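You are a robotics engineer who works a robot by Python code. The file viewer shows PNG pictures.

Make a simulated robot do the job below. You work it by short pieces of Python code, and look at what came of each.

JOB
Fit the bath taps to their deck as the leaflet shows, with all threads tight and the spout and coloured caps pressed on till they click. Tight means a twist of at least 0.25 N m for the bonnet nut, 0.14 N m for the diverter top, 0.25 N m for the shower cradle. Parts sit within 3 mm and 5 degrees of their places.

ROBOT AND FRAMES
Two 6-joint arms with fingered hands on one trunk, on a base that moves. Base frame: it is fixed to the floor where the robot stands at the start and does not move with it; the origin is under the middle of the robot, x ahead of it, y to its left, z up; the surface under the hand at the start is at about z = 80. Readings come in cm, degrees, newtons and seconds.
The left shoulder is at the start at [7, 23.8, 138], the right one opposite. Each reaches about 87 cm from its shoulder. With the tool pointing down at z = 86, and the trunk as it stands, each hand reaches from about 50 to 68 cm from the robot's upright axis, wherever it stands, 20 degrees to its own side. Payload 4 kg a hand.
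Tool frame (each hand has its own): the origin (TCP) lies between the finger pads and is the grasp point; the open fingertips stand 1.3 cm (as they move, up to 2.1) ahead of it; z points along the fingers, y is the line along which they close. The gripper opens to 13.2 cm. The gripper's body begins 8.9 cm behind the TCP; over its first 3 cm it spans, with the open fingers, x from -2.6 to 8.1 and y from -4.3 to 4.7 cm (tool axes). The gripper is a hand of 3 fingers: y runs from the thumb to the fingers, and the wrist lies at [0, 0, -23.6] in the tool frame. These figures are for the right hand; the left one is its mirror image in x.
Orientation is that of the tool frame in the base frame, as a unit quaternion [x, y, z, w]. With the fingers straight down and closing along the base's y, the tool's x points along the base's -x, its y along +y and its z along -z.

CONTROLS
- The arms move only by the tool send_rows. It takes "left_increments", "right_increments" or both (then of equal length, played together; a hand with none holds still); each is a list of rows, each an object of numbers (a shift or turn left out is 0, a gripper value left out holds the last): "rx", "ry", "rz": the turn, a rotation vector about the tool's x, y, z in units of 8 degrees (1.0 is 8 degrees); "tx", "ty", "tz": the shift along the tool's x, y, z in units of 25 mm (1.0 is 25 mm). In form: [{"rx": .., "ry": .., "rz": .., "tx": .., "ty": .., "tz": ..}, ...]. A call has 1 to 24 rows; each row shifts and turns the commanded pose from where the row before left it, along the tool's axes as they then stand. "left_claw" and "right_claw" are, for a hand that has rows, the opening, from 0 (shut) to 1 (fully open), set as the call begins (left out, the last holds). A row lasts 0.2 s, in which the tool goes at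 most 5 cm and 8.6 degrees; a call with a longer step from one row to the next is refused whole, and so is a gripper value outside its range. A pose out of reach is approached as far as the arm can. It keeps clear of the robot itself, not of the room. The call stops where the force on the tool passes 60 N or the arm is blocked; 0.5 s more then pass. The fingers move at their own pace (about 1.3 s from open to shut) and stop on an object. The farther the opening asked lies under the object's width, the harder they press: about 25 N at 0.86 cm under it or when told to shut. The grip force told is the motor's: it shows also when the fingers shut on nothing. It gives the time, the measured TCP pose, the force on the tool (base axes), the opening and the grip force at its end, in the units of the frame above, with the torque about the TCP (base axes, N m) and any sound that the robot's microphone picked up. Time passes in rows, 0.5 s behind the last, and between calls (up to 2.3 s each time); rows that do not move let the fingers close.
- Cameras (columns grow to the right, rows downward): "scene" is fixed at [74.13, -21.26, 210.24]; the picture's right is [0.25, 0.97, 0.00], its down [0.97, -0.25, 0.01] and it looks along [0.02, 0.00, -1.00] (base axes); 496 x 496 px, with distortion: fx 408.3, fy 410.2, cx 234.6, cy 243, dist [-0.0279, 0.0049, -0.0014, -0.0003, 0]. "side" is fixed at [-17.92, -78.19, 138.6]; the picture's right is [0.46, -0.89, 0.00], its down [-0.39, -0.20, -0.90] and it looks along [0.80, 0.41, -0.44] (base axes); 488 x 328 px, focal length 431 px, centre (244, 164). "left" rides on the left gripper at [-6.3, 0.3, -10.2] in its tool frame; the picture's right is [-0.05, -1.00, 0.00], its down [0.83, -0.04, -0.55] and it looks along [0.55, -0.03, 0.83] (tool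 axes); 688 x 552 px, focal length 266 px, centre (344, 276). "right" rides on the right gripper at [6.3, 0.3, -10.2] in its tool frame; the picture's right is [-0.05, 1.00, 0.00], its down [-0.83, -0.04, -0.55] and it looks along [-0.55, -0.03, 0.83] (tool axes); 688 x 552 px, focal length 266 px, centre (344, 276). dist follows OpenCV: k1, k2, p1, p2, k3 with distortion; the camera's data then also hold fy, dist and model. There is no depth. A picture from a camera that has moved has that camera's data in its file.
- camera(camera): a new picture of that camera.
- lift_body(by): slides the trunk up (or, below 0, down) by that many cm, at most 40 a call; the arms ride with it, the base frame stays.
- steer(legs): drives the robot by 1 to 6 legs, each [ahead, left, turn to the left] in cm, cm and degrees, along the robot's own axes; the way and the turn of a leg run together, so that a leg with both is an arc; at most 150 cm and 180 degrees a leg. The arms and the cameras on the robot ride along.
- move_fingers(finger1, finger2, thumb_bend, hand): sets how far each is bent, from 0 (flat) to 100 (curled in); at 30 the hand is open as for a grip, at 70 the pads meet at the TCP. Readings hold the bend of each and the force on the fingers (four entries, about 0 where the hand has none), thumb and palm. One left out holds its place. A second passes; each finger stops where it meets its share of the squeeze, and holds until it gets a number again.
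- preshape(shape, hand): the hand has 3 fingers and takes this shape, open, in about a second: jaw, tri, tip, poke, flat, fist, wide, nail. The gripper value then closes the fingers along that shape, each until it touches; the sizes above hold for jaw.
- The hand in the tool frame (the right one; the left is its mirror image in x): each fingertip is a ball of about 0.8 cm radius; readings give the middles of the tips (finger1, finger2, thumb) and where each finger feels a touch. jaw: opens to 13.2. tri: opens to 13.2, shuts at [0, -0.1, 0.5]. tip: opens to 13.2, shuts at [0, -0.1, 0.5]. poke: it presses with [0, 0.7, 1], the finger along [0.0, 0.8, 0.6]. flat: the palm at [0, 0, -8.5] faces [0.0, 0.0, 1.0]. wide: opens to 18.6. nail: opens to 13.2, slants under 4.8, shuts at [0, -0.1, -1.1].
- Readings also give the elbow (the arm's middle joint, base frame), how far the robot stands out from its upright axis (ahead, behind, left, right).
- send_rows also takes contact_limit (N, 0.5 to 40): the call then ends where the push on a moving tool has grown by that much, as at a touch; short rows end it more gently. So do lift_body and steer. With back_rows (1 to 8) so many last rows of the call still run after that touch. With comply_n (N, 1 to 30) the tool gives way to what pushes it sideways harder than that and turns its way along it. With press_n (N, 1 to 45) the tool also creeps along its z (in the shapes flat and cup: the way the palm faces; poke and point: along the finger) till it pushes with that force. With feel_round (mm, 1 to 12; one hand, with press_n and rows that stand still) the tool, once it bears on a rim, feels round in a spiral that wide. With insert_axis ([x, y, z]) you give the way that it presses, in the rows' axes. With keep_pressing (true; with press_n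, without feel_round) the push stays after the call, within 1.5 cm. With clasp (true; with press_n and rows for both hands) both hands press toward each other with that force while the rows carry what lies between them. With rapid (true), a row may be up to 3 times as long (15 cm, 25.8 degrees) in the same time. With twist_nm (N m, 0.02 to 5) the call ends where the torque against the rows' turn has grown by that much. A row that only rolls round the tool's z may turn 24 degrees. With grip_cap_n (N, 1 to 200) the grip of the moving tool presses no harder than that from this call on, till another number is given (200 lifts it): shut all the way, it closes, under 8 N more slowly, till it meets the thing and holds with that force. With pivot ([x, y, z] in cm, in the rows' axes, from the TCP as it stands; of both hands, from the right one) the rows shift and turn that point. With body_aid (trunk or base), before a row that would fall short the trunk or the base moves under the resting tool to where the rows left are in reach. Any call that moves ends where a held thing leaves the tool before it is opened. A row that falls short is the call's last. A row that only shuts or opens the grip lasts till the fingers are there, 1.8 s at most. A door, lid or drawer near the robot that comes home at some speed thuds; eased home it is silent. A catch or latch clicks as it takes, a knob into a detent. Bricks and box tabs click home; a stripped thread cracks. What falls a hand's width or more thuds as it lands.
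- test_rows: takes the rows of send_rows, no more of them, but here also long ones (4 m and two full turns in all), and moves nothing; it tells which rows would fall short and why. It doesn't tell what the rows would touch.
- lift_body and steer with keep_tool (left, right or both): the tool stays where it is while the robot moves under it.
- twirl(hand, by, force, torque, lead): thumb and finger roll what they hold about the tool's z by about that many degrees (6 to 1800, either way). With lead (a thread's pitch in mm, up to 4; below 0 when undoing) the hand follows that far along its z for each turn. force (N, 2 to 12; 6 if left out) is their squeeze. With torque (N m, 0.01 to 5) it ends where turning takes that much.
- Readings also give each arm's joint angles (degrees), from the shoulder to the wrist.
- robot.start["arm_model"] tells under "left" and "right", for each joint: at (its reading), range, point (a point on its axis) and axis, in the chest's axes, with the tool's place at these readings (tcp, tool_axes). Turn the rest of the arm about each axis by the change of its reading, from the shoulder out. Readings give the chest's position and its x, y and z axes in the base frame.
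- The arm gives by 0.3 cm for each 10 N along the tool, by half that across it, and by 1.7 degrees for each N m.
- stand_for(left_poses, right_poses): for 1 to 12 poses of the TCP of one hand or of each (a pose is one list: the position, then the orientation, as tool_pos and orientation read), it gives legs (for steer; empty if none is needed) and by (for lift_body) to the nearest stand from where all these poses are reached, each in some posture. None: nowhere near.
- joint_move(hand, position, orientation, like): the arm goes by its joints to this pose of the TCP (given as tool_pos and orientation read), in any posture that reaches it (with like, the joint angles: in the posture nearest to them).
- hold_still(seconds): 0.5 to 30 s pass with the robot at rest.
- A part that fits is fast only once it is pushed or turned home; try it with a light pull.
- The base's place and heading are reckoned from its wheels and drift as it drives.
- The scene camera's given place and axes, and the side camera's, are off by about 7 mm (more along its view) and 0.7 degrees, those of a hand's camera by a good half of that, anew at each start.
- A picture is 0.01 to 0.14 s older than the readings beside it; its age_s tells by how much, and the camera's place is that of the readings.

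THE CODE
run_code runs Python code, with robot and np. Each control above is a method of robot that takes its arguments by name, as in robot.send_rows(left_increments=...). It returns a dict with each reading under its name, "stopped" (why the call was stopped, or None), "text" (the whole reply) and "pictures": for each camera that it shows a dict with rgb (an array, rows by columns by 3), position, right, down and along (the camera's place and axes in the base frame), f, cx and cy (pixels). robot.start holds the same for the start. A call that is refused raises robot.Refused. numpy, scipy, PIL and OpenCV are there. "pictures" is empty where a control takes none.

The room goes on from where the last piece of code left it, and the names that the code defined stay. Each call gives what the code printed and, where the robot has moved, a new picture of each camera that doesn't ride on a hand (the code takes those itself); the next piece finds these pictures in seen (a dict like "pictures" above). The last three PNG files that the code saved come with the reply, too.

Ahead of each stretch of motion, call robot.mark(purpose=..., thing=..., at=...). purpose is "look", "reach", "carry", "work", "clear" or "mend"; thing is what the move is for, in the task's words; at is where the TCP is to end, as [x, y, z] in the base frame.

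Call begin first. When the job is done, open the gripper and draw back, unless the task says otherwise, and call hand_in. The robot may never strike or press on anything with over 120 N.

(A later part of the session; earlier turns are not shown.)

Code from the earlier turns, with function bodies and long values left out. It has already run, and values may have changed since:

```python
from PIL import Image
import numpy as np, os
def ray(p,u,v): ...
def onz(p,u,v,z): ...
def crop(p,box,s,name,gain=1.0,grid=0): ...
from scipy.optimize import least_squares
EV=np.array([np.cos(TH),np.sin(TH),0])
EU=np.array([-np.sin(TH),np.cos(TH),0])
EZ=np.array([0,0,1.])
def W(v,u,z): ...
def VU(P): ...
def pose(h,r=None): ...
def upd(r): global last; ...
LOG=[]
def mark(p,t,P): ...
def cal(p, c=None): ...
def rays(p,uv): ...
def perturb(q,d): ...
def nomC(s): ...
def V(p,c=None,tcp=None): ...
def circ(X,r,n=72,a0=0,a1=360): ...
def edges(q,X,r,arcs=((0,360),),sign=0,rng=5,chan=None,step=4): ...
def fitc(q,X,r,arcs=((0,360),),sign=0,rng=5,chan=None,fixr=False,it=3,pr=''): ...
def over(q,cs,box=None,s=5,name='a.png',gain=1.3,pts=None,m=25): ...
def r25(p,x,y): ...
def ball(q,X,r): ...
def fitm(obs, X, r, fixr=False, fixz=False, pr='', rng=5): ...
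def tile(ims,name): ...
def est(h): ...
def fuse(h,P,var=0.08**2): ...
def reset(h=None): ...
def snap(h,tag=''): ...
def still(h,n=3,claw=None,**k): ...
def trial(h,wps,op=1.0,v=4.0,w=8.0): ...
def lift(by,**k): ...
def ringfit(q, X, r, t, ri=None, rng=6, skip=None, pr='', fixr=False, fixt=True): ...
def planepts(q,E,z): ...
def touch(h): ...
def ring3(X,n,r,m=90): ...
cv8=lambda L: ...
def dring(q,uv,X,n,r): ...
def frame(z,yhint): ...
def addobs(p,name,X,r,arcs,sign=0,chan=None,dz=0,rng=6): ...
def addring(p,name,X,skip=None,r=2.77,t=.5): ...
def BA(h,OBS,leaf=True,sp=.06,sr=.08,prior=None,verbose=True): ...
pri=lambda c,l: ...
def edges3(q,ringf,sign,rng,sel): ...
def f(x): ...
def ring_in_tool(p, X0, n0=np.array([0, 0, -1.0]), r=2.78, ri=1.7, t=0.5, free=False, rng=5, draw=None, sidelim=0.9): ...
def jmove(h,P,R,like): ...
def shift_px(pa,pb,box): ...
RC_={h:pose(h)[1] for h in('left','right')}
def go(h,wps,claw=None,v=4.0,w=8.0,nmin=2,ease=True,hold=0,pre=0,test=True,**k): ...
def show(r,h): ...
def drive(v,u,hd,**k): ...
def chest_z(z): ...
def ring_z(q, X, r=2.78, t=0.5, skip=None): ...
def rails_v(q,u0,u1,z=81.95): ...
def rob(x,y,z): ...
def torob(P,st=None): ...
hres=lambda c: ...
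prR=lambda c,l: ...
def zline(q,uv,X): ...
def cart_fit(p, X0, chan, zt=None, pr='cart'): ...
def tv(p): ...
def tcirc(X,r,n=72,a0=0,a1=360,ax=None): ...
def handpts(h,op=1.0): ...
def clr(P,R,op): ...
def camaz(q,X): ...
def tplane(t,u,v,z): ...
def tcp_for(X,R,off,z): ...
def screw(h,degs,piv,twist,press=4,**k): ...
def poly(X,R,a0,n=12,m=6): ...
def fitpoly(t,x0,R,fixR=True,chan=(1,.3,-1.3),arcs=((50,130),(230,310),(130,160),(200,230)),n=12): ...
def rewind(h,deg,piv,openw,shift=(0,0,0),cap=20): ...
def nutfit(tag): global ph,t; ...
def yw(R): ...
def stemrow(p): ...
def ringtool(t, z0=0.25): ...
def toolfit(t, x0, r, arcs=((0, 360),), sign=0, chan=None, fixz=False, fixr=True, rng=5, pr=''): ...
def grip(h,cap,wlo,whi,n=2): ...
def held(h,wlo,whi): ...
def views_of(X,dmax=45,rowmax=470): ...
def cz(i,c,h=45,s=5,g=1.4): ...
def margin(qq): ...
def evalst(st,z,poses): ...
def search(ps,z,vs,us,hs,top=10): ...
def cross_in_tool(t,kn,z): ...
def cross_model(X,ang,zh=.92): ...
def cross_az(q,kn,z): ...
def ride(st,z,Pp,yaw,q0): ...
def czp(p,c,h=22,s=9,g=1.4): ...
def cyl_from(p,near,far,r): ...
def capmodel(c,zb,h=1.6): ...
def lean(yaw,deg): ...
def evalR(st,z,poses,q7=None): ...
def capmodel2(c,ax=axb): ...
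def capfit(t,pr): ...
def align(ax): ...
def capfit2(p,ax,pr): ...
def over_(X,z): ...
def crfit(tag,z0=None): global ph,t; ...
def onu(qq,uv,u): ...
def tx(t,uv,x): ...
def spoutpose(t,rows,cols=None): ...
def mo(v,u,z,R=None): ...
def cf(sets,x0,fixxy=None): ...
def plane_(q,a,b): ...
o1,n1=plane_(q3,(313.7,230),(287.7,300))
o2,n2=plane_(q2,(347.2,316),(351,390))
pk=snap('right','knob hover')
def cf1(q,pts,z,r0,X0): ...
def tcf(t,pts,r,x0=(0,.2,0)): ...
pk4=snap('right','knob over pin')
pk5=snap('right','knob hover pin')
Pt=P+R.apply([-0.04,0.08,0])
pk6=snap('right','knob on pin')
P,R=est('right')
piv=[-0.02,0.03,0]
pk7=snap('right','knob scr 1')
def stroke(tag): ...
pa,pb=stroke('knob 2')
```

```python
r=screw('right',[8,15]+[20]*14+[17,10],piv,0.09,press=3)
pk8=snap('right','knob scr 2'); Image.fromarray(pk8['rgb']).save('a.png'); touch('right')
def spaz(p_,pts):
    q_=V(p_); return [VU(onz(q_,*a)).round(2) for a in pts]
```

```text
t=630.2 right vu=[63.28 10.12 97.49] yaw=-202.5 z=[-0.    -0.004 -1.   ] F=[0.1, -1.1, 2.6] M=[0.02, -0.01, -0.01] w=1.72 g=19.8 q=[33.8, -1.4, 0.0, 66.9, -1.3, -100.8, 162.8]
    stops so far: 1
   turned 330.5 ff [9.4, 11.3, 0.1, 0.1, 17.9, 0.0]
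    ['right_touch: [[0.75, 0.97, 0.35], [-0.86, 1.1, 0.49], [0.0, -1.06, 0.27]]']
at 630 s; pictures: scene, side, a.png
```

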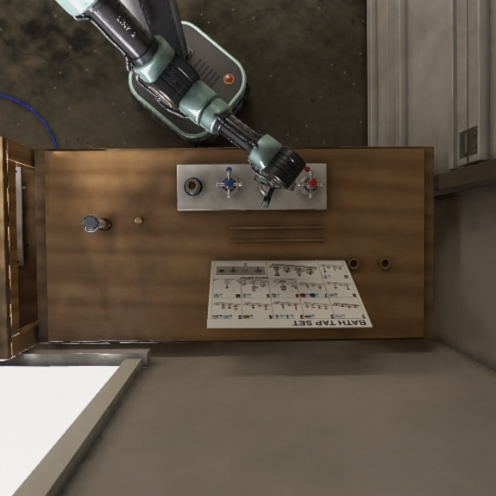

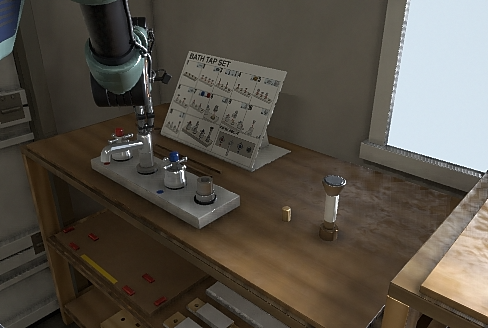

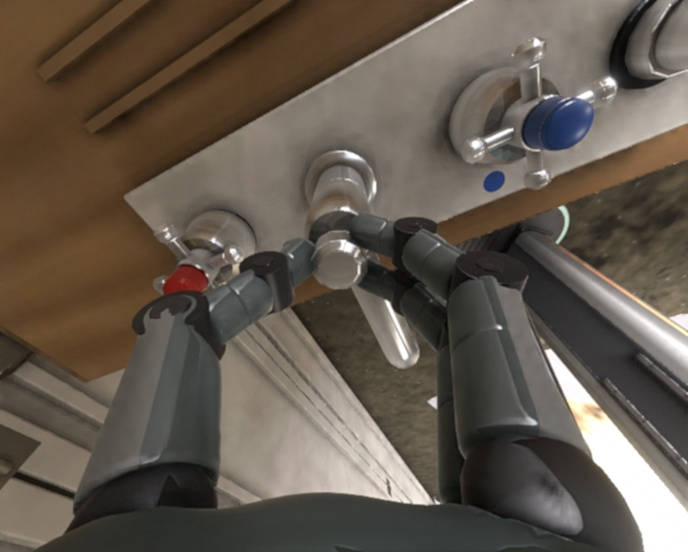

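```python
P,R=est('right'); mark('work','diverter top',P-EZ*.1)
rewind('right',330,piv,3.7,shift=(0,0,-0.05))
grip('right',12,1.2,2.6)
r=screw('right',[8]+[14]*23,piv,0.07,press=3)
pk9=snap('right','knob scr 3'); Image.fromarray(pk9['rgb']).save('a.png'); touch('right')
```

```text
t=635.0 right vu=[63.46 10.21 97.34] yaw=-231.7 z=[-0.002 -0.006 -1.   ] F=[-0.1, -0.1, 0.0] M=[-0.01, 0.01, -0.03] w=3.89 g=0.0 q=[33.7, -1.3, 0.0, 66.8, -1.1, -100.6, -167.9]
    stops so far: 1
t=636.7 right vu=[63.47 10.18 97.34] yaw=-232.0 z=[-0.004 -0.005 -1.   ] F=[0.6, 0.1, 0.3] M=[0.01, -0.02, -0.03] w=1.66 g=8.6 q=[33.7, -1.3, 0.0, 66.8, -1.1, -100.6, -167.7]
    stops so far: 1
   tips [[1.19, 1.69, 0.46], [-1.13, 1.68, 0.49], [0.04, -1.72, 0.48]] ff [3.0, 3.3, 0.0, 0.1, 6.9, 0.0]
    ['right_touch: [[0.77, 1.12, 0.42], [-0.81, 1.14, 0.37], [-0.1, -1.02, 0.39]]']
t=642.5 right vu=[63.57 10.33 96.65] yaw=-202.3 z=[-0.    -0.002 -1.   ] F=[0.3, 1.3, 0.4] M=[-0.03, -0.01, 0.08] w=1.47 g=12.6 q=[33.8, -1.4, 0.0, 65.6, -1.3, -99.2, 162.6]
    stops so far: 1 | stopped in row 24 (right hand): the torque grew by the amount asked; the commanded pose is now the measured one
   turned 330.3 ff [8.7, 8.2, 0.0, 0.0, 8.9, 0.0]
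    ['right_touch: [[0.9, 0.96, 0.64], [-0.94, 1.13, 0.32], [-0.11, -0.97, -0.01]]']
at 642 s; pictures: scene, side, a.png
```

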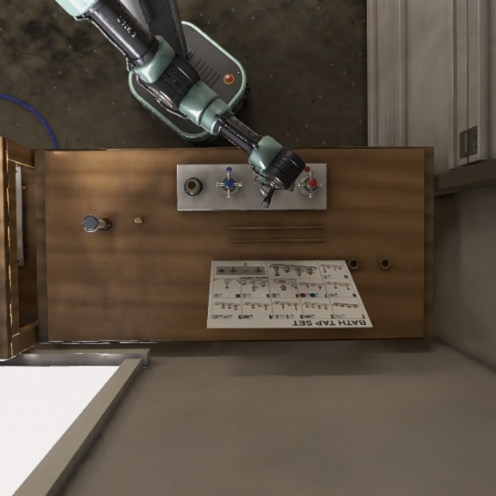

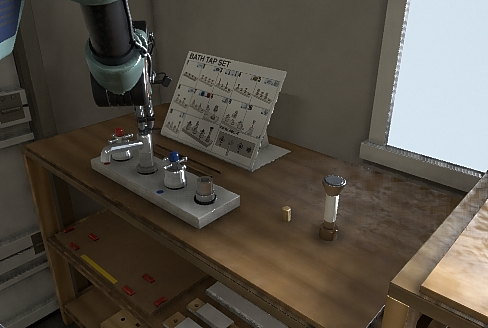

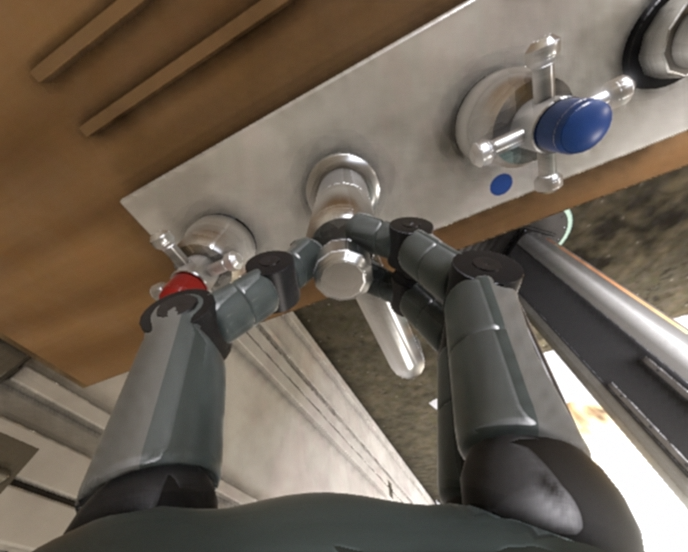

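```python
tile([crop(pk7,(290,185,390,305),5,None,1.2,10),crop(pk8,(290,185,390,305),5,None,1.2,10),crop(pk9,(290,185,390,305),5,None,1.2,10)],'a.png')
s2=seen['side']; crop(s2,(125,100,175,160),14,'b.png',1.3,10)
```

```text
at 642 s; pictures: a.png, b.png
```

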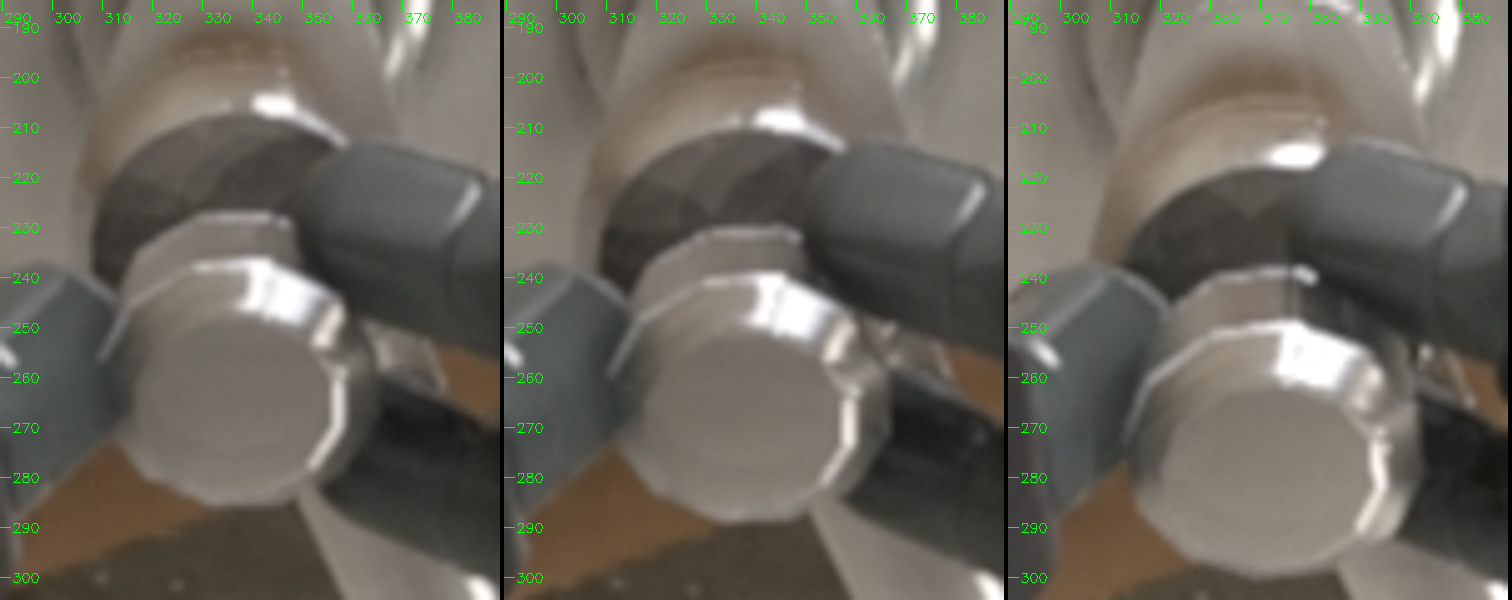

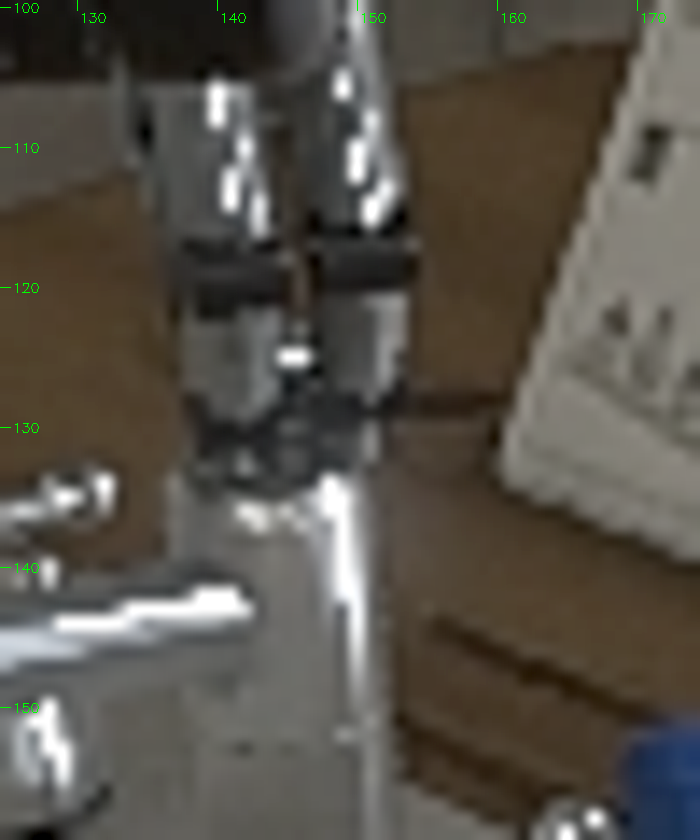

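```python
def prof(p_,c0,c1,r0,r1):
    im=p_['rgb'].astype(float).mean(2)[r0:r1,c0:c1].mean(1); return im
def peak(p_,c0,c1,r0,r1,grad=0):
    y=prof(p_,c0,c1,r0,r1)
    if grad: y=np.gradient(y)*grad
    k=y[1:-1].argmax()+1; dk=.5*(y[k-1]-y[k+1])/(y[k-1]-2*y[k]+y[k+1]); return r0+k+dk
for nm,p_,c,rd,rl in [('on pin',pk6,336,206.5,227.7),('1',pk7,336,207.5,227.7),('1 open',pa,339,208,229),('2',pk8,337,210.5,231),('3',pk9,340,218,238.7)]:
    t_=tv(p_); a=peak(p_,c-2,c+2,int(rd)-4,int(rd)+6,-1); b=peak(p_,c-2,c+2,int(rl)-4,int(rl)+5,1)
    zd=p_['raw'][0][2]-95.16; xd=tplane(t_,c,a,zd)[0]-1.55
    o,d=ray(t_,c,b); zl=o[2]+d[2]*((xd+1.22)-o[0])/d[0]
    print(nm,round(a,2),round(b,2),'zd',round(zd,2),'xd',round(xd,2),'low edge above disc',round(zd-zl,3))
```

```text
on pin 206.53 226.77 zd 2.7 xd -0.04 low edge above disc 1.732
1 207.24 226.81 zd 2.59 xd -0.04 low edge above disc 1.632
1 open 207.94 227.8 zd 2.61 xd -0.09 low edge above disc 1.662
2 210.32 229.82 zd 2.33 xd -0.1 low edge above disc 1.558
3 217.93 237.91 zd 1.49 xd -0.17 low edge above disc 1.42
at 642 s; pictures: none, as the robot has not moved
```

```python
P,R=est('right'); mark('work','diverter top',P+EZ*.75)
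# open, rise, wind back
n=10; wts=np.ones(n); wts[0]=wts[-1]=.5; d=204*wts/wts.sum()
sh=R.inv().apply(W(63.33,10.16,97.42)-pose('right')[0])/2.5
rows=[{'tz':0.0},{'tx':float(sh[0]),'ty':float(sh[1]),'tz':float(sh[2])}]+[{'rz':-x/8.} for x in d]
r=upd(robot.send_rows(right_increments=rows,right_claw=3.7/13.2,grip_cap_n=20)); reset('right'); RC_['right']=pose('right')[1]; show(r,'right')
pa2=snap('right','knob 4 open')
crop(pa2,(290,185,390,305),6,'a.png',1.2,10)
```

```text
t=646.3 right vu=[63.31 10.18 97.43] yaw=2.0 z=[ 0.004  0.003 -1.   ] F=[0.2, 1.0, 0.7] M=[0.01, 0.0, -0.02] w=3.88 g=0.0 q=[33.2, -1.4, 0.0, 67.8, -1.2, -100.8, -41.6]
    stops so far: 1
at 646 s; pictures: scene, side, a.png
```

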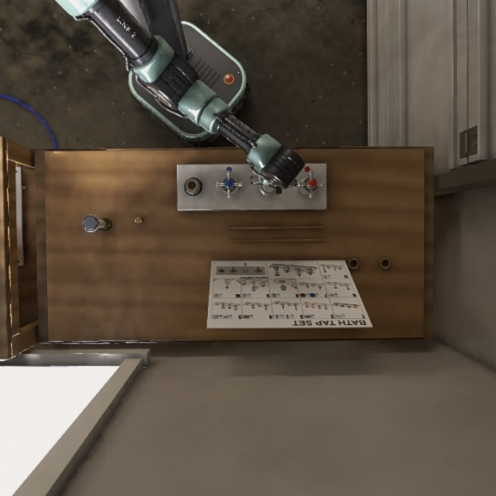

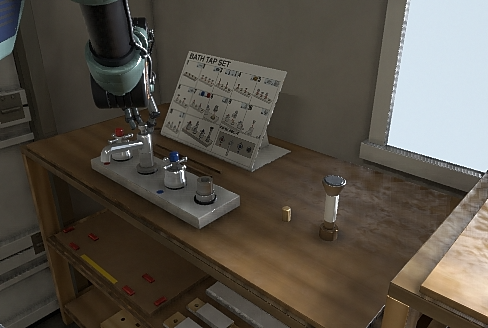

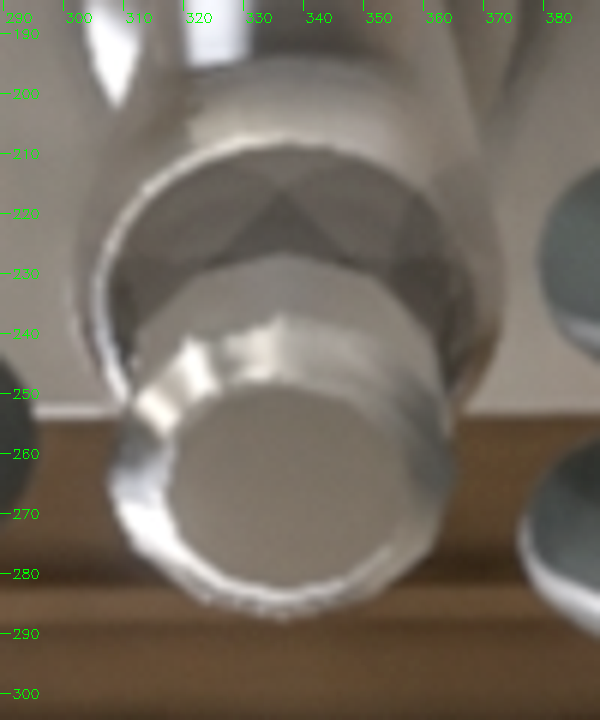

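```python
grip('right',20,1.2,2.6)
pb2=snap('right','knob 4 grip')
r=screw('right',[3]+[5]*23,piv,0.12,press=0)
pk10=snap('right','knob scr 4'); touch('right')
tile([crop(pb2,(290,185,390,305),5,None,1.2,10),crop(pk10,(290,185,390,305),5,None,1.2,10)],'a.png')
```

```text
t=648.0 right vu=[63.28 10.17 97.43] yaw=1.8 z=[ 0.002  0.002 -1.   ] F=[0.4, 0.2, -0.2] M=[0.03, -0.01, 0.0] w=1.83 g=14.3 q=[33.1, -1.4, 0.0, 68.0, -1.2, -100.8, -41.4]
    stops so far: 1
   tips [[1.23, 1.57, 0.56], [-1.26, 1.38, 0.43], [0.02, -1.97, 0.43]] ff [3.3, 4.0, 0.0, 0.0, 6.6, 0.0]
    ['right_touch: [[0.79, 1.0, 0.49], [-0.86, 0.82, 0.51], [-0.13, -1.24, 0.44]]']
t=652.5 right vu=[63.37  9.96 97.36] yaw=-89.2 z=[ 0.002 -0.004 -1.   ] F=[2.0, -0.6, 0.1] M=[0.01, -0.06, 0.01] w=1.72 g=19.9 q=[33.2, -1.6, 0.0, 67.8, -1.6, -100.9, 49.6]
    stops so far: 1 | stopped in row 20 (right hand): the torque grew by the amount asked; the commanded pose is now the measured one
   turned 91.0 ff [11.5, 9.4, 0.0, 0.0, 16.4, 0.0]
    ['right_touch: [[0.73, 0.99, 0.52], [-0.83, 1.02, 0.52], [0.03, -1.19, 0.3]]']
at 652 s; pictures: scene, side, a.png
```

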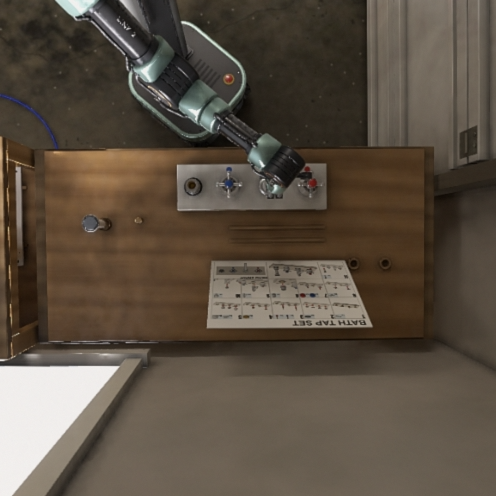

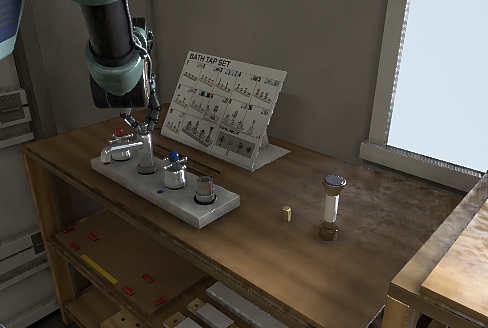

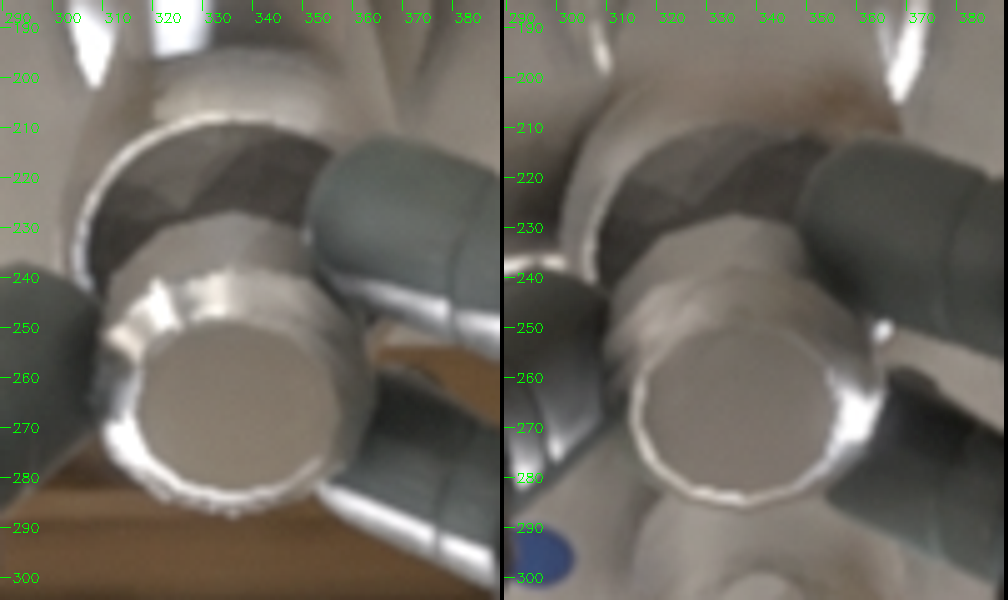

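```python
r=screw('right',[1.2]*24,piv,0.19,press=0)
pk11=snap('right','knob snug'); touch('right')
tile([crop(pk10,(290,185,390,305),5,None,1.2,10),crop(pk11,(290,185,390,305),5,None,1.2,10)],'a.png'); Image.fromarray(pk11['rgb']).save('b.png')
```

```text
t=656.6 right vu=[63.38  9.97 97.35] yaw=-97.8 z=[ 0.005 -0.007 -1.   ] F=[-0.7, -0.4, -0.1] M=[0.0, -0.01, 0.15] w=1.72 g=20.6 q=[33.4, -1.6, 0.0, 67.4, -1.8, -100.8, 58.2]
    stops so far: 1 | stopped in row 9 (right hand): the torque grew by the amount asked; the commanded pose is now the measured one
   turned 8.6 ff [13.3, 8.7, 0.1, 0.1, 18.0, 0.0]
    ['right_touch: [[0.79, 1.06, 0.47], [-0.76, 1.01, 0.45], [-0.02, -1.14, 0.3]]']
at 657 s; pictures: scene, side, a.png, b.png
```

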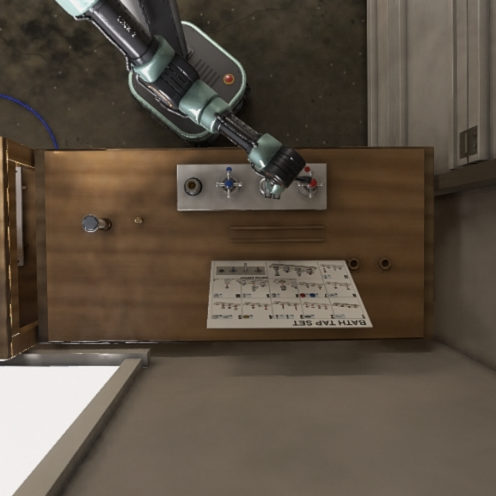

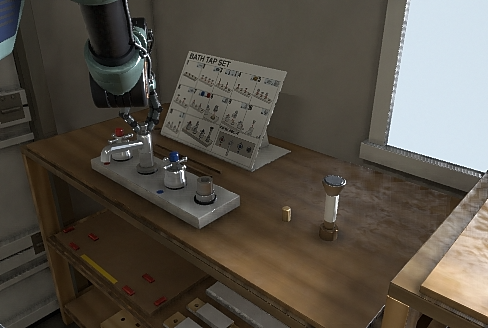

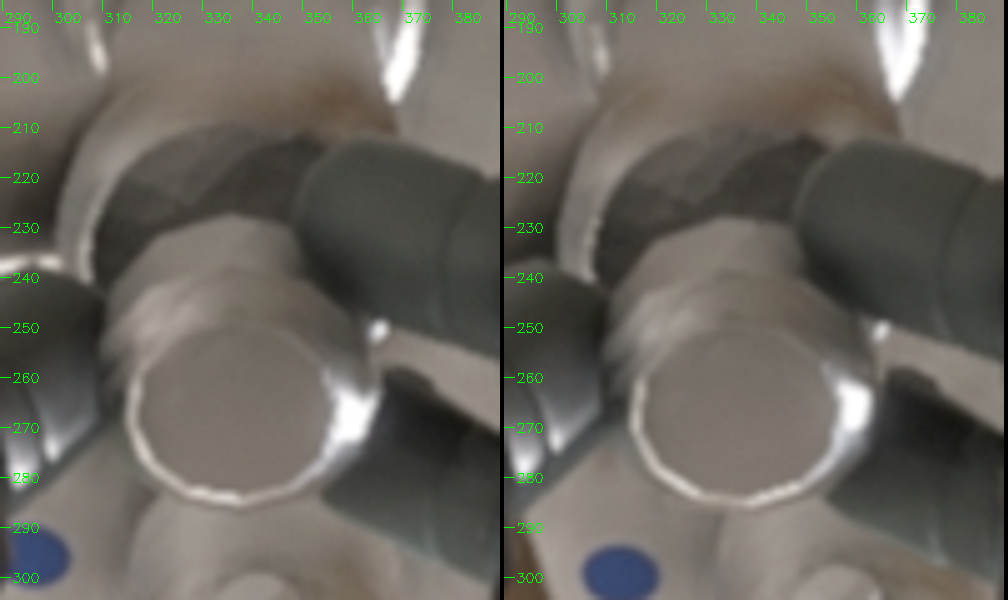

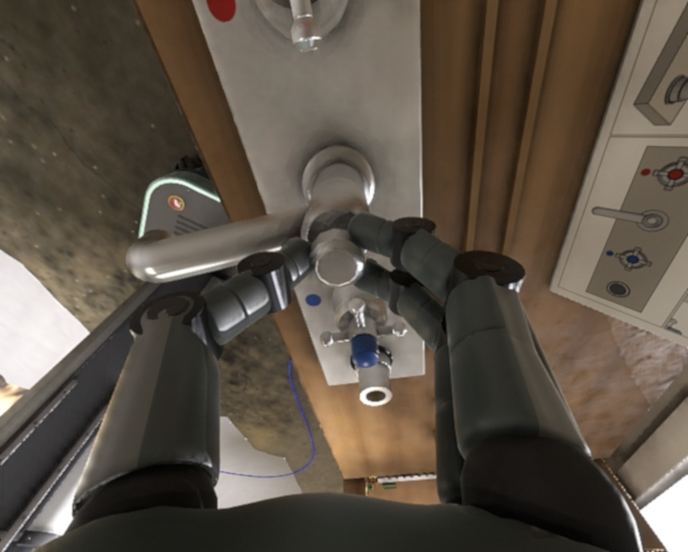

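```python
# overlay a model of the spout arm's centre line on pictures before and after tightening
def armline(az,X=None):
    X=W(63.3,10.12,0) if X is None else X; d=np.cos(np.radians(az))*EV+np.sin(np.radians(az))*EU
    s=np.linspace(3,11.5,18); return X*[1,1,0]+np.outer(s,d)+np.outer(ZA+SL*(s-4.2),EZ)
# arm height from the two earlier planes
A_=np.array([n1,n2,EV]); 
def onarm(v): return np.linalg.solve(A_,[n1@o1,n2@o2,v])
print(VU(onarm(59)).round(2),VU(onarm(52)).round(2))
ZA,SL=93.0,0.0
ims=[]
for p_ in (pa2,pk10,pk11):
    q_=V(p_); ims.append(over(q_,[armline(179.4),armline(174.4),armline(184.4)],s=3,name=None,m=35))
tile(ims,'a.png')
s1=seen['scene']; print([ (i,pp['tag']) for i,pp in enumerate(LOG) if pp['cam']=='side'][-3:])
sa=[pp for pp in LOG if pp['cam']=='side'][-1]
tile([crop(sa,(90,115,170,180),8,None,1.3,10),crop(seen['side'],(90,115,170,180),8,None,1.3,10)],'b.png')
```

```text
[59.   10.06 93.54] [52.   10.14 95.33]
[(187, 'spout seated')]
at 657 s; pictures: a.png, b.png
```

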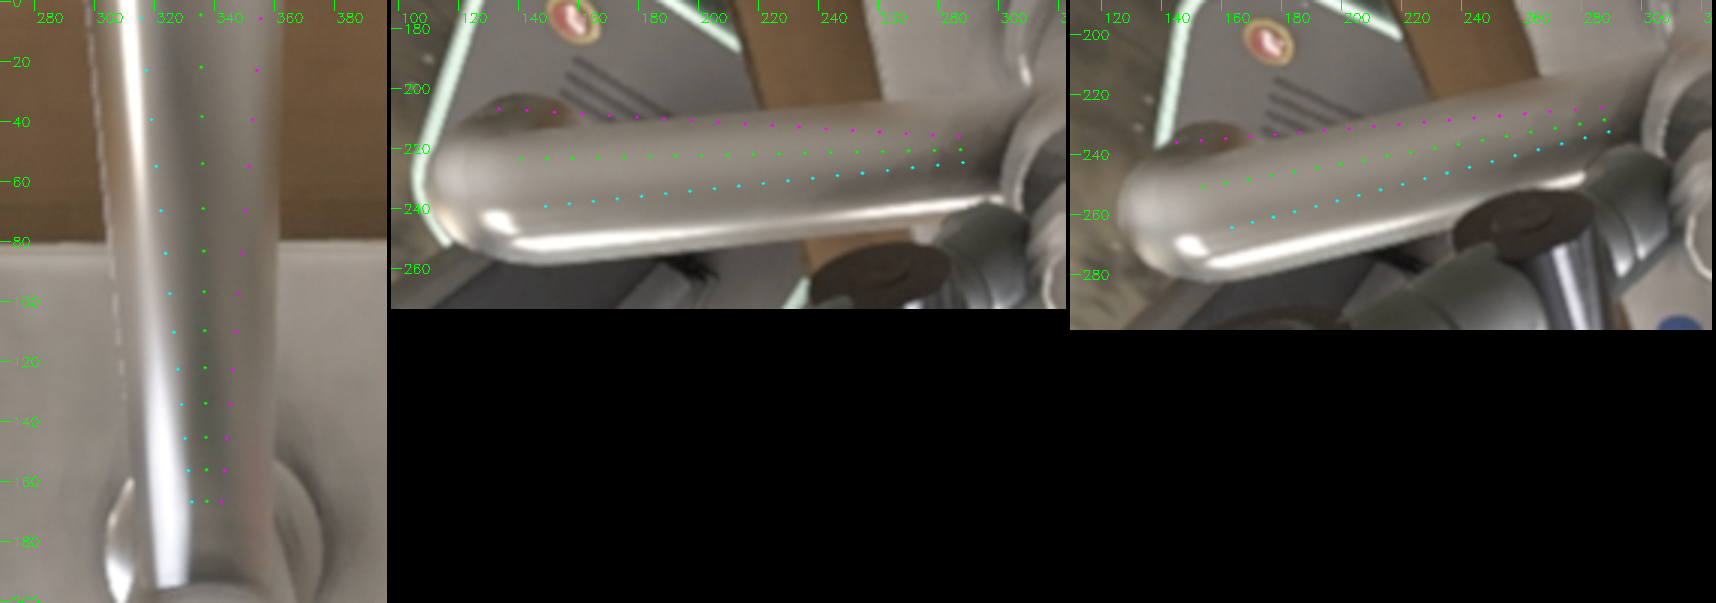

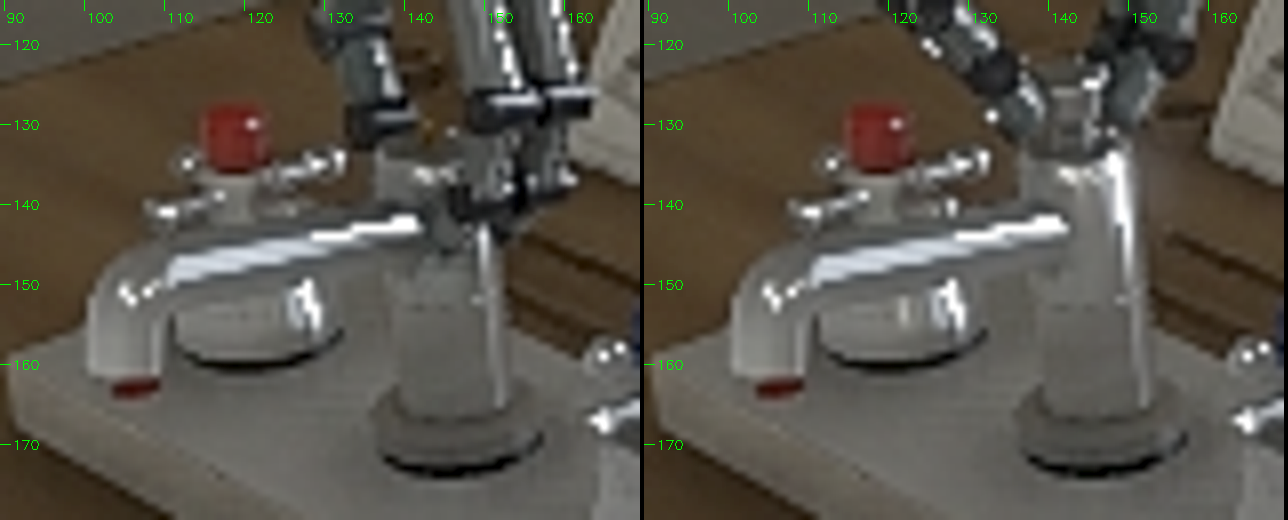

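```python
rows=[{'rz':.65/8}]*4+[{'tz':0.0}]*3
r=upd(robot.send_rows(right_increments=rows,twist_nm=0.12)); reset('right'); RC_['right']=pose('right')[1]; show(r,'right'); print([l for l in r['text'].split('\n') if 'mean' in l])
pk12=snap('right','knob snug 2')
tile([crop(pk11,(290,185,390,305),5,None,1.2,10),crop(pk12,(290,185,390,305),5,None,1.2,10)],'a.png')
```

```text
t=658.8 right vu=[63.36  9.98 97.35] yaw=-100.3 z=[ 0.005 -0.013 -1.   ] F=[1.9, -0.2, 0.1] M=[0.02, -0.05, 0.22] w=1.72 g=20.5 q=[33.3, -1.8, 0.0, 67.5, -2.1, -100.9, 60.6]
    stops so far: 1
['left_mean force: [0.26, 0.11, -0.32]', 'right_mean force: [2.09, -0.87, 0.26]']
at 659 s; pictures: scene, side, a.png
```

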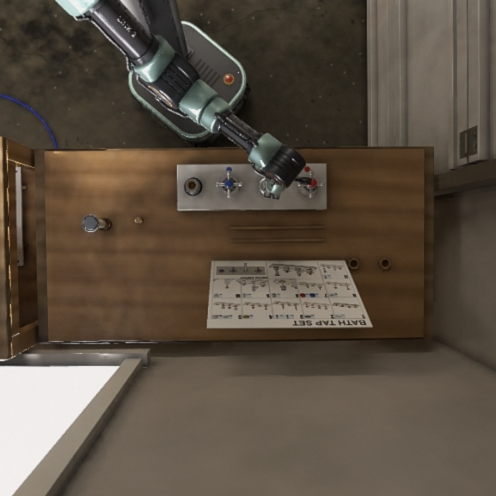

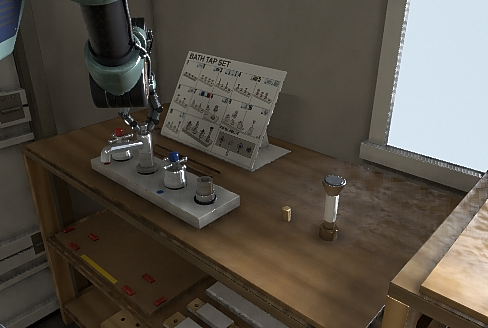

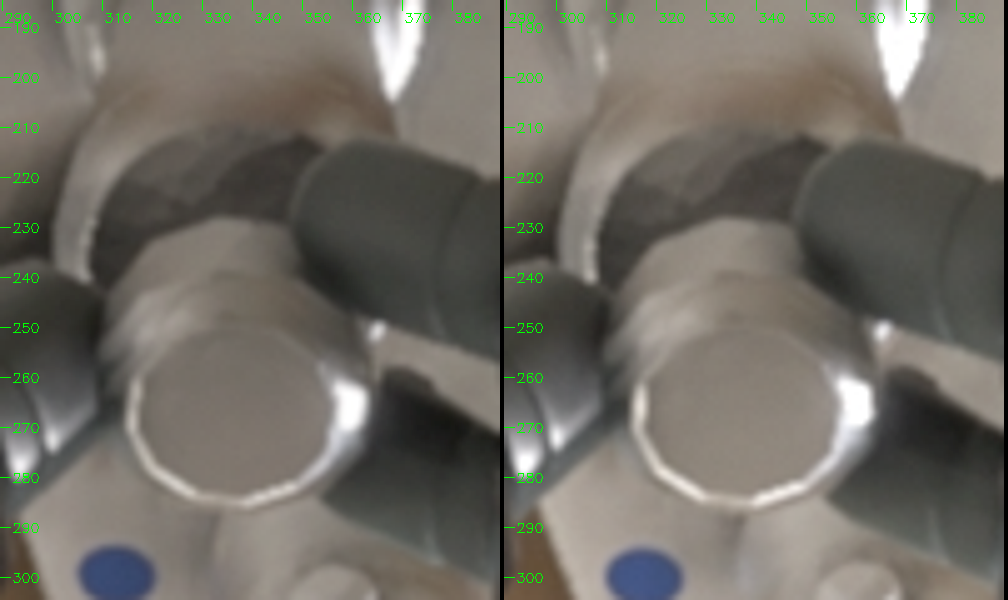

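```python
SHm=W(74,-41,90)
for v_ in views_of(SHm,50): print(v_)
crop(seen['side'],(305,165,360,250),10,'a.png',1.4,10)
crop(pk4,(0,0,130,310),4,'b.png',1.2,0)
```

```text
(0, '', 26, [611.0, 180.0])
(1, '', 39, [556.0, 348.0])
(90, 'nutB hover', 14, [411.0, 417.0])
(114, 'shroudB near cold', 38, [290.0, 459.0])
(116, 'shroudB released', 36, [196.0, 464.0])
(117, 'shroudA hover', 17, [423.0, 392.0])
(120, 'shroudA hover 2', 17, [428.0, 391.0])
(126, 'crossA high', 17, [534.0, 90.0])
(176, 'cradle released', 30, [208.0, 431.0])
(177, 'spout hover', 15, [539.0, 195.0])
(178, 'spout low', 10, [644.0, 240.0])
(179, 'spout grip', 10, [643.0, 240.0])
(180, 'spout lift', 13, [578.0, 205.0])
(181, 'spout lift 2', 13, [577.0, 206.0])
at 659 s; pictures: a.png, b.png
```

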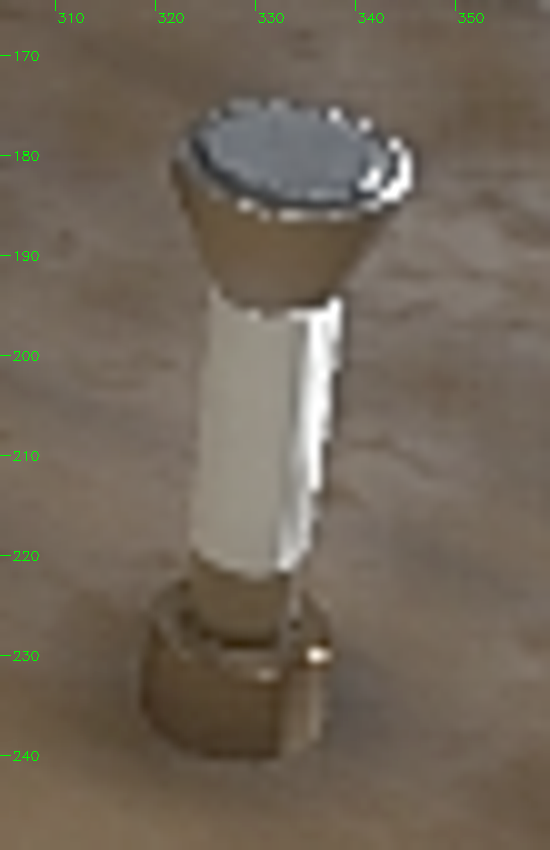

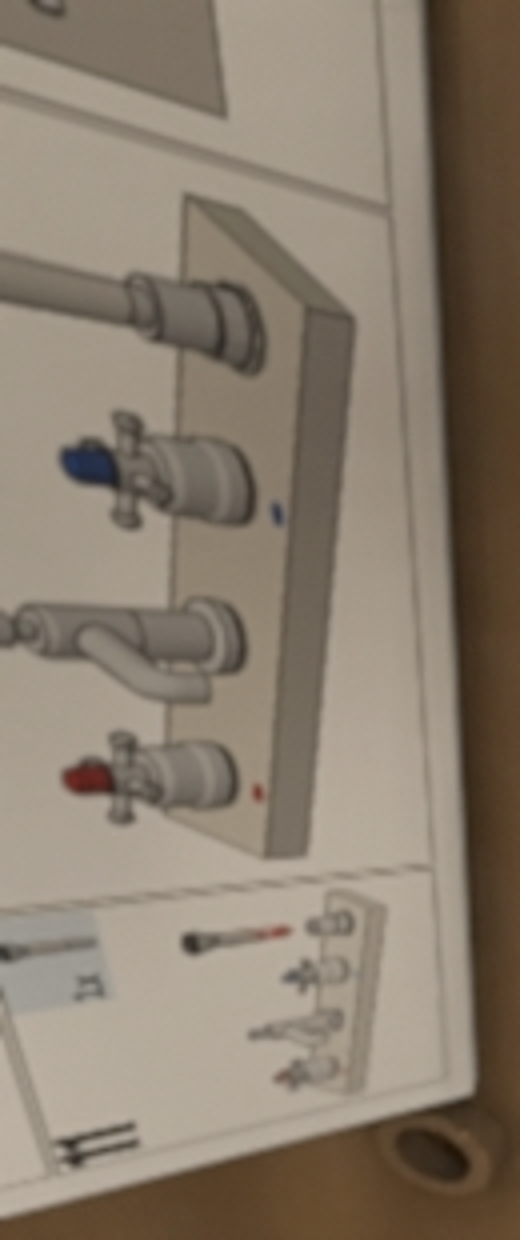

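```python
Image.fromarray(LOG[126]['rgb']).save('a.png'); Image.fromarray(LOG[177]['rgb']).save('b.png'); Image.fromarray(LOG[0]['rgb']).save('c.png')
```

```text
at 659 s; pictures: a.png, b.png, c.png
```

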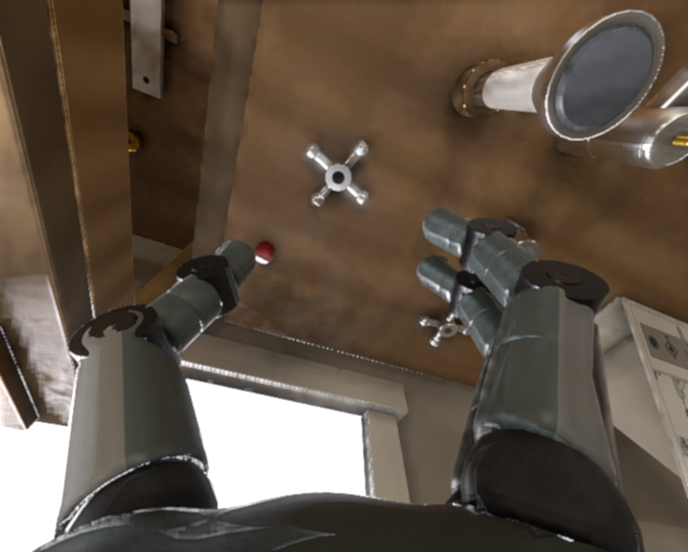

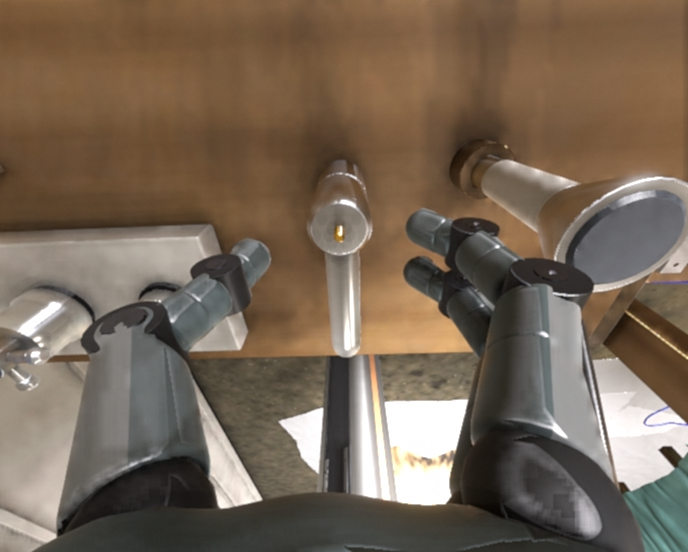

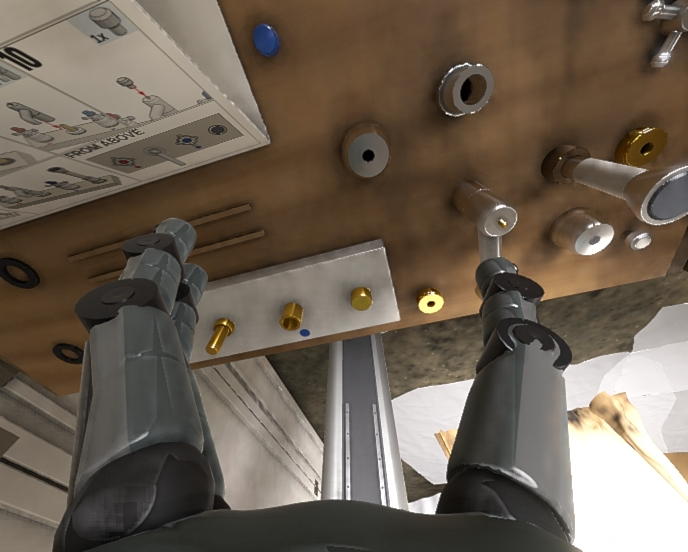

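```python
tile([crop(LOG[177],(440,125,688,305),4,None,1.3,20)],'a.png'); tile([crop(LOG[126],(440,0,680,150),4,None,1.4,20)],'b.png')
tile([crop(LOG[118],(375,325,485,510),4,None,1.5,20),crop(pk,(570,0,688,120),5,None,1.5,20)],'c.png')
```

```text
at 659 s; pictures: a.png, b.png, c.png
```

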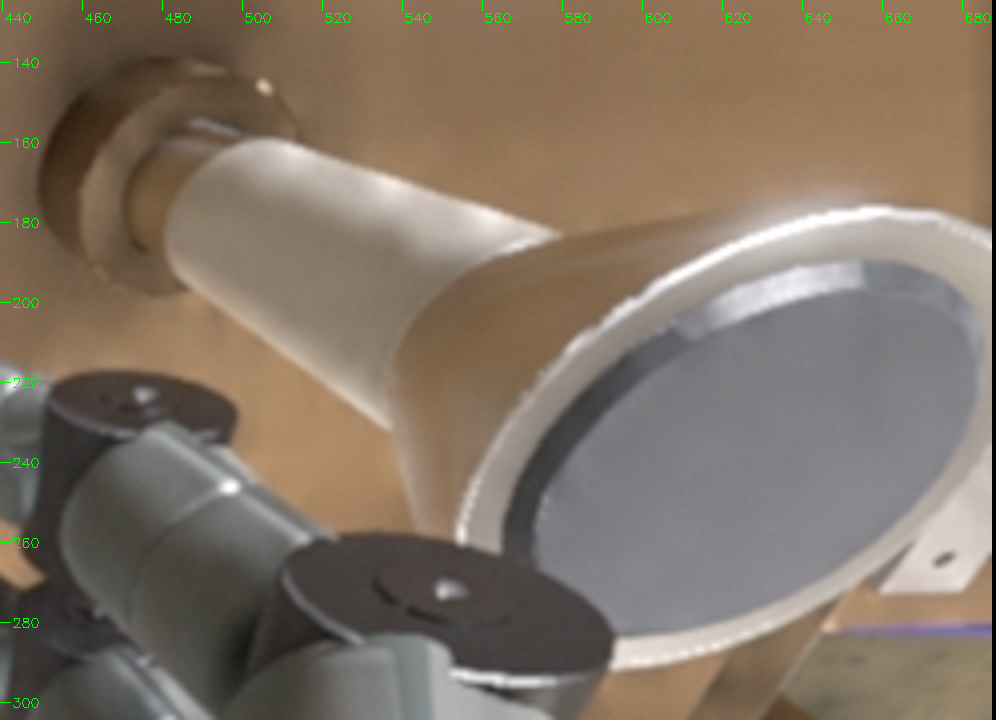

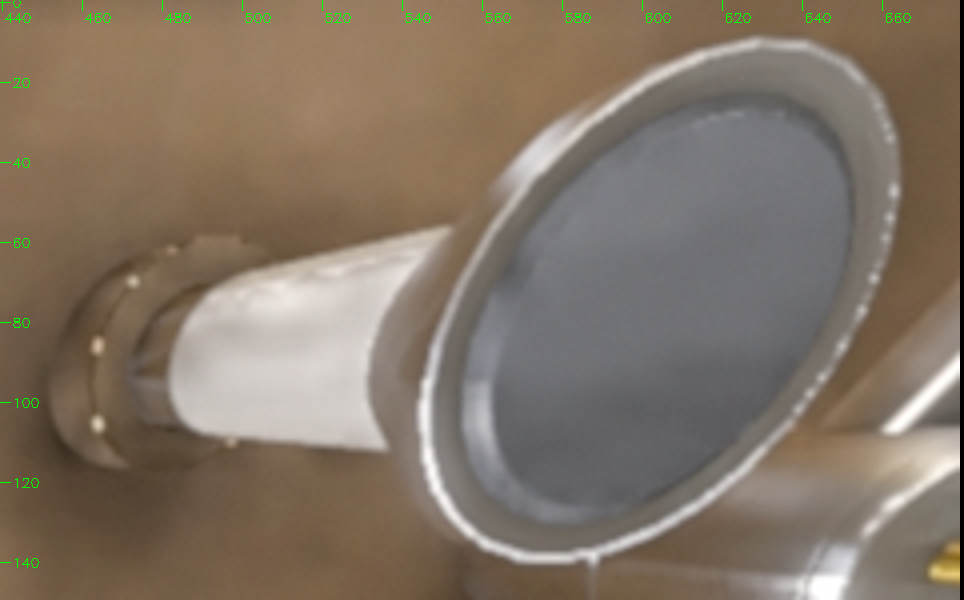

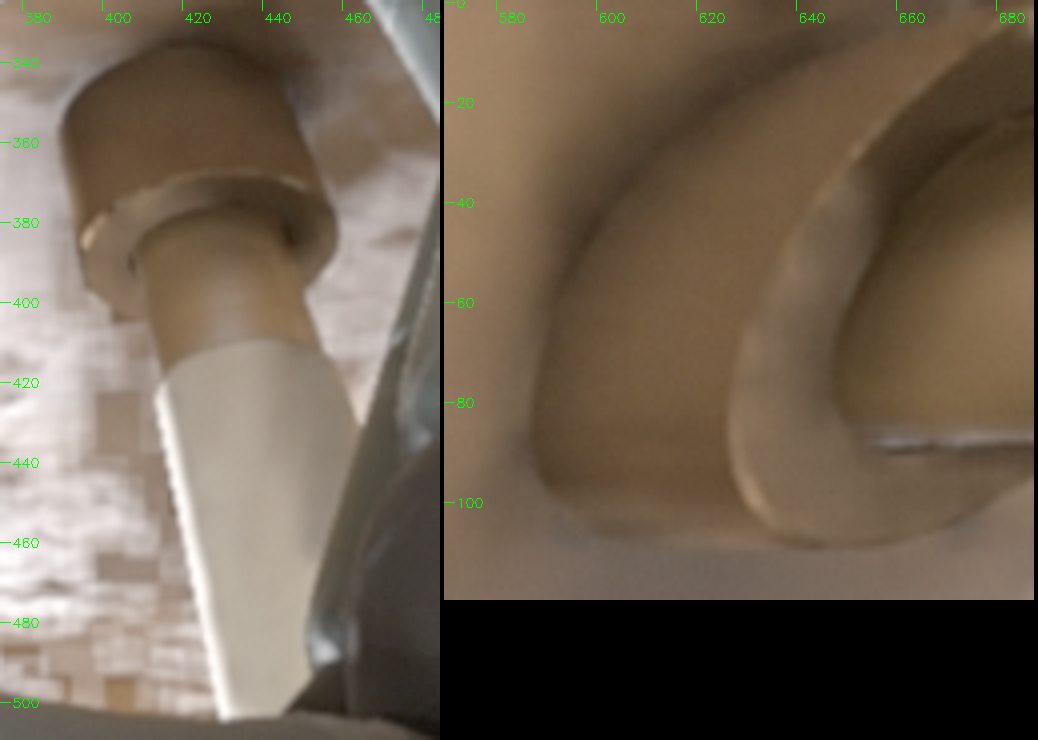

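```python
qA,qB,qC,qD=V(LOG[177]),V(LOG[126]),V(LOG[118]),V(pk)
print('rim'); rim=cf([(qA,[(553.5,257),(562,235),(580,213),(600,198),(628,181),(656,176),(680,180),(668,259),(650,274),(625,286),(600,291)]),
   (qB,[(544,105),(548,82),(560,58),(580,34),(603,17),(630,9),(652,15),(663,35),(663,55),(655,80),(640,103),(620,123),(596,138),(574,140),(555,133)])],np.r_[W(74,-41,96),2.5])
print('face'); face=cf([(qA,[(573,255),(583,233),(610,210),(635,198),(657,196),(678,203),(684,220),(676,243),(655,264),(630,278),(600,283)]),
   (qB,[(562.5,100),(567,76),(585,46),(608,31),(630,26),(648,36),(652,55),(644,82),(627,107),(604,124),(582,126),(567,116)])],np.r_[W(74,-41,96.3),2.])
def cfx(sets,c,z,r):
    f=lambda x:np.concatenate([[np.linalg.norm(onz(q,u,v,x[0])[:2]-c[:2])-x[1] for u,v in pts] for q,pts in sets])
    s=least_squares(f,[z,r]); print(s.x.round(2),np.abs(s.fun).max().round(2)); return s.x
print('cone bottom'); cb=cf([(qA,[(536,225),(539,210),(548,198),(562,189),(578,183.5)]),(qB,[(536,110),(531.5,95),(534,80),(543,66),(551,57)])],np.r_[W(74,-41,93),1.4])
print('white bottom'); wb=cf([(qA,[(483,191),(481,180),(486,170),(497,162),(508,159)]),(qB,[(487,107),(482,97),(483,85),(490,74),(500,68)]),(qC,[(415,421),(423,413),(436,409.5),(450,410.5),(456,415)])],np.r_[W(74,-41,85.5),1.25])
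print('cup top'); ct=cf([(qA,[(465,192),(460,178),(462,164),(471,152),(484,144),(497,143),(507,148),(513,158),(475,197)]),(qB,[(464,107),(462,96),(464,85),(472,70),(483,62),(495,60.5),(474,115),(490,114)]),(qC,[(395,386),(401,377),(415,370),(432,368),(450,371),(458,379),(458,388),(398,398)]),(qD,[(626.5,82),(630,65),(640,44),(655,27),(672,12),(633,103),(648,109),(668,105)])],np.r_[W(74,-41,83.5),1.9])
print('chrome at cup'); cc=cfx([(qA,[(473,186),(471,176),(476,165),(486,158)]),(qC,[(409,388),(416,380),(430,376),(443,378)]),(qD,[(647,78),(651,60),(662,42),(678,28)])],ct,83.3,1.1)
```

```text
rim
[ 73.86 -41.16  95.21] 2.45 0.12
face
[ 73.8  -41.14  95.37] 1.86 0.1
cone bottom
[ 73.8  -41.11  92.19] 1.44 0.03
white bottom
[ 73.84 -41.14  85.59] 1.27 0.14
cup top
[ 73.88 -41.18  83.49] 1.97 0.28
chrome at cup
[83.55  1.19] 0.24
at 659 s; pictures: none, as the robot has not moved
```

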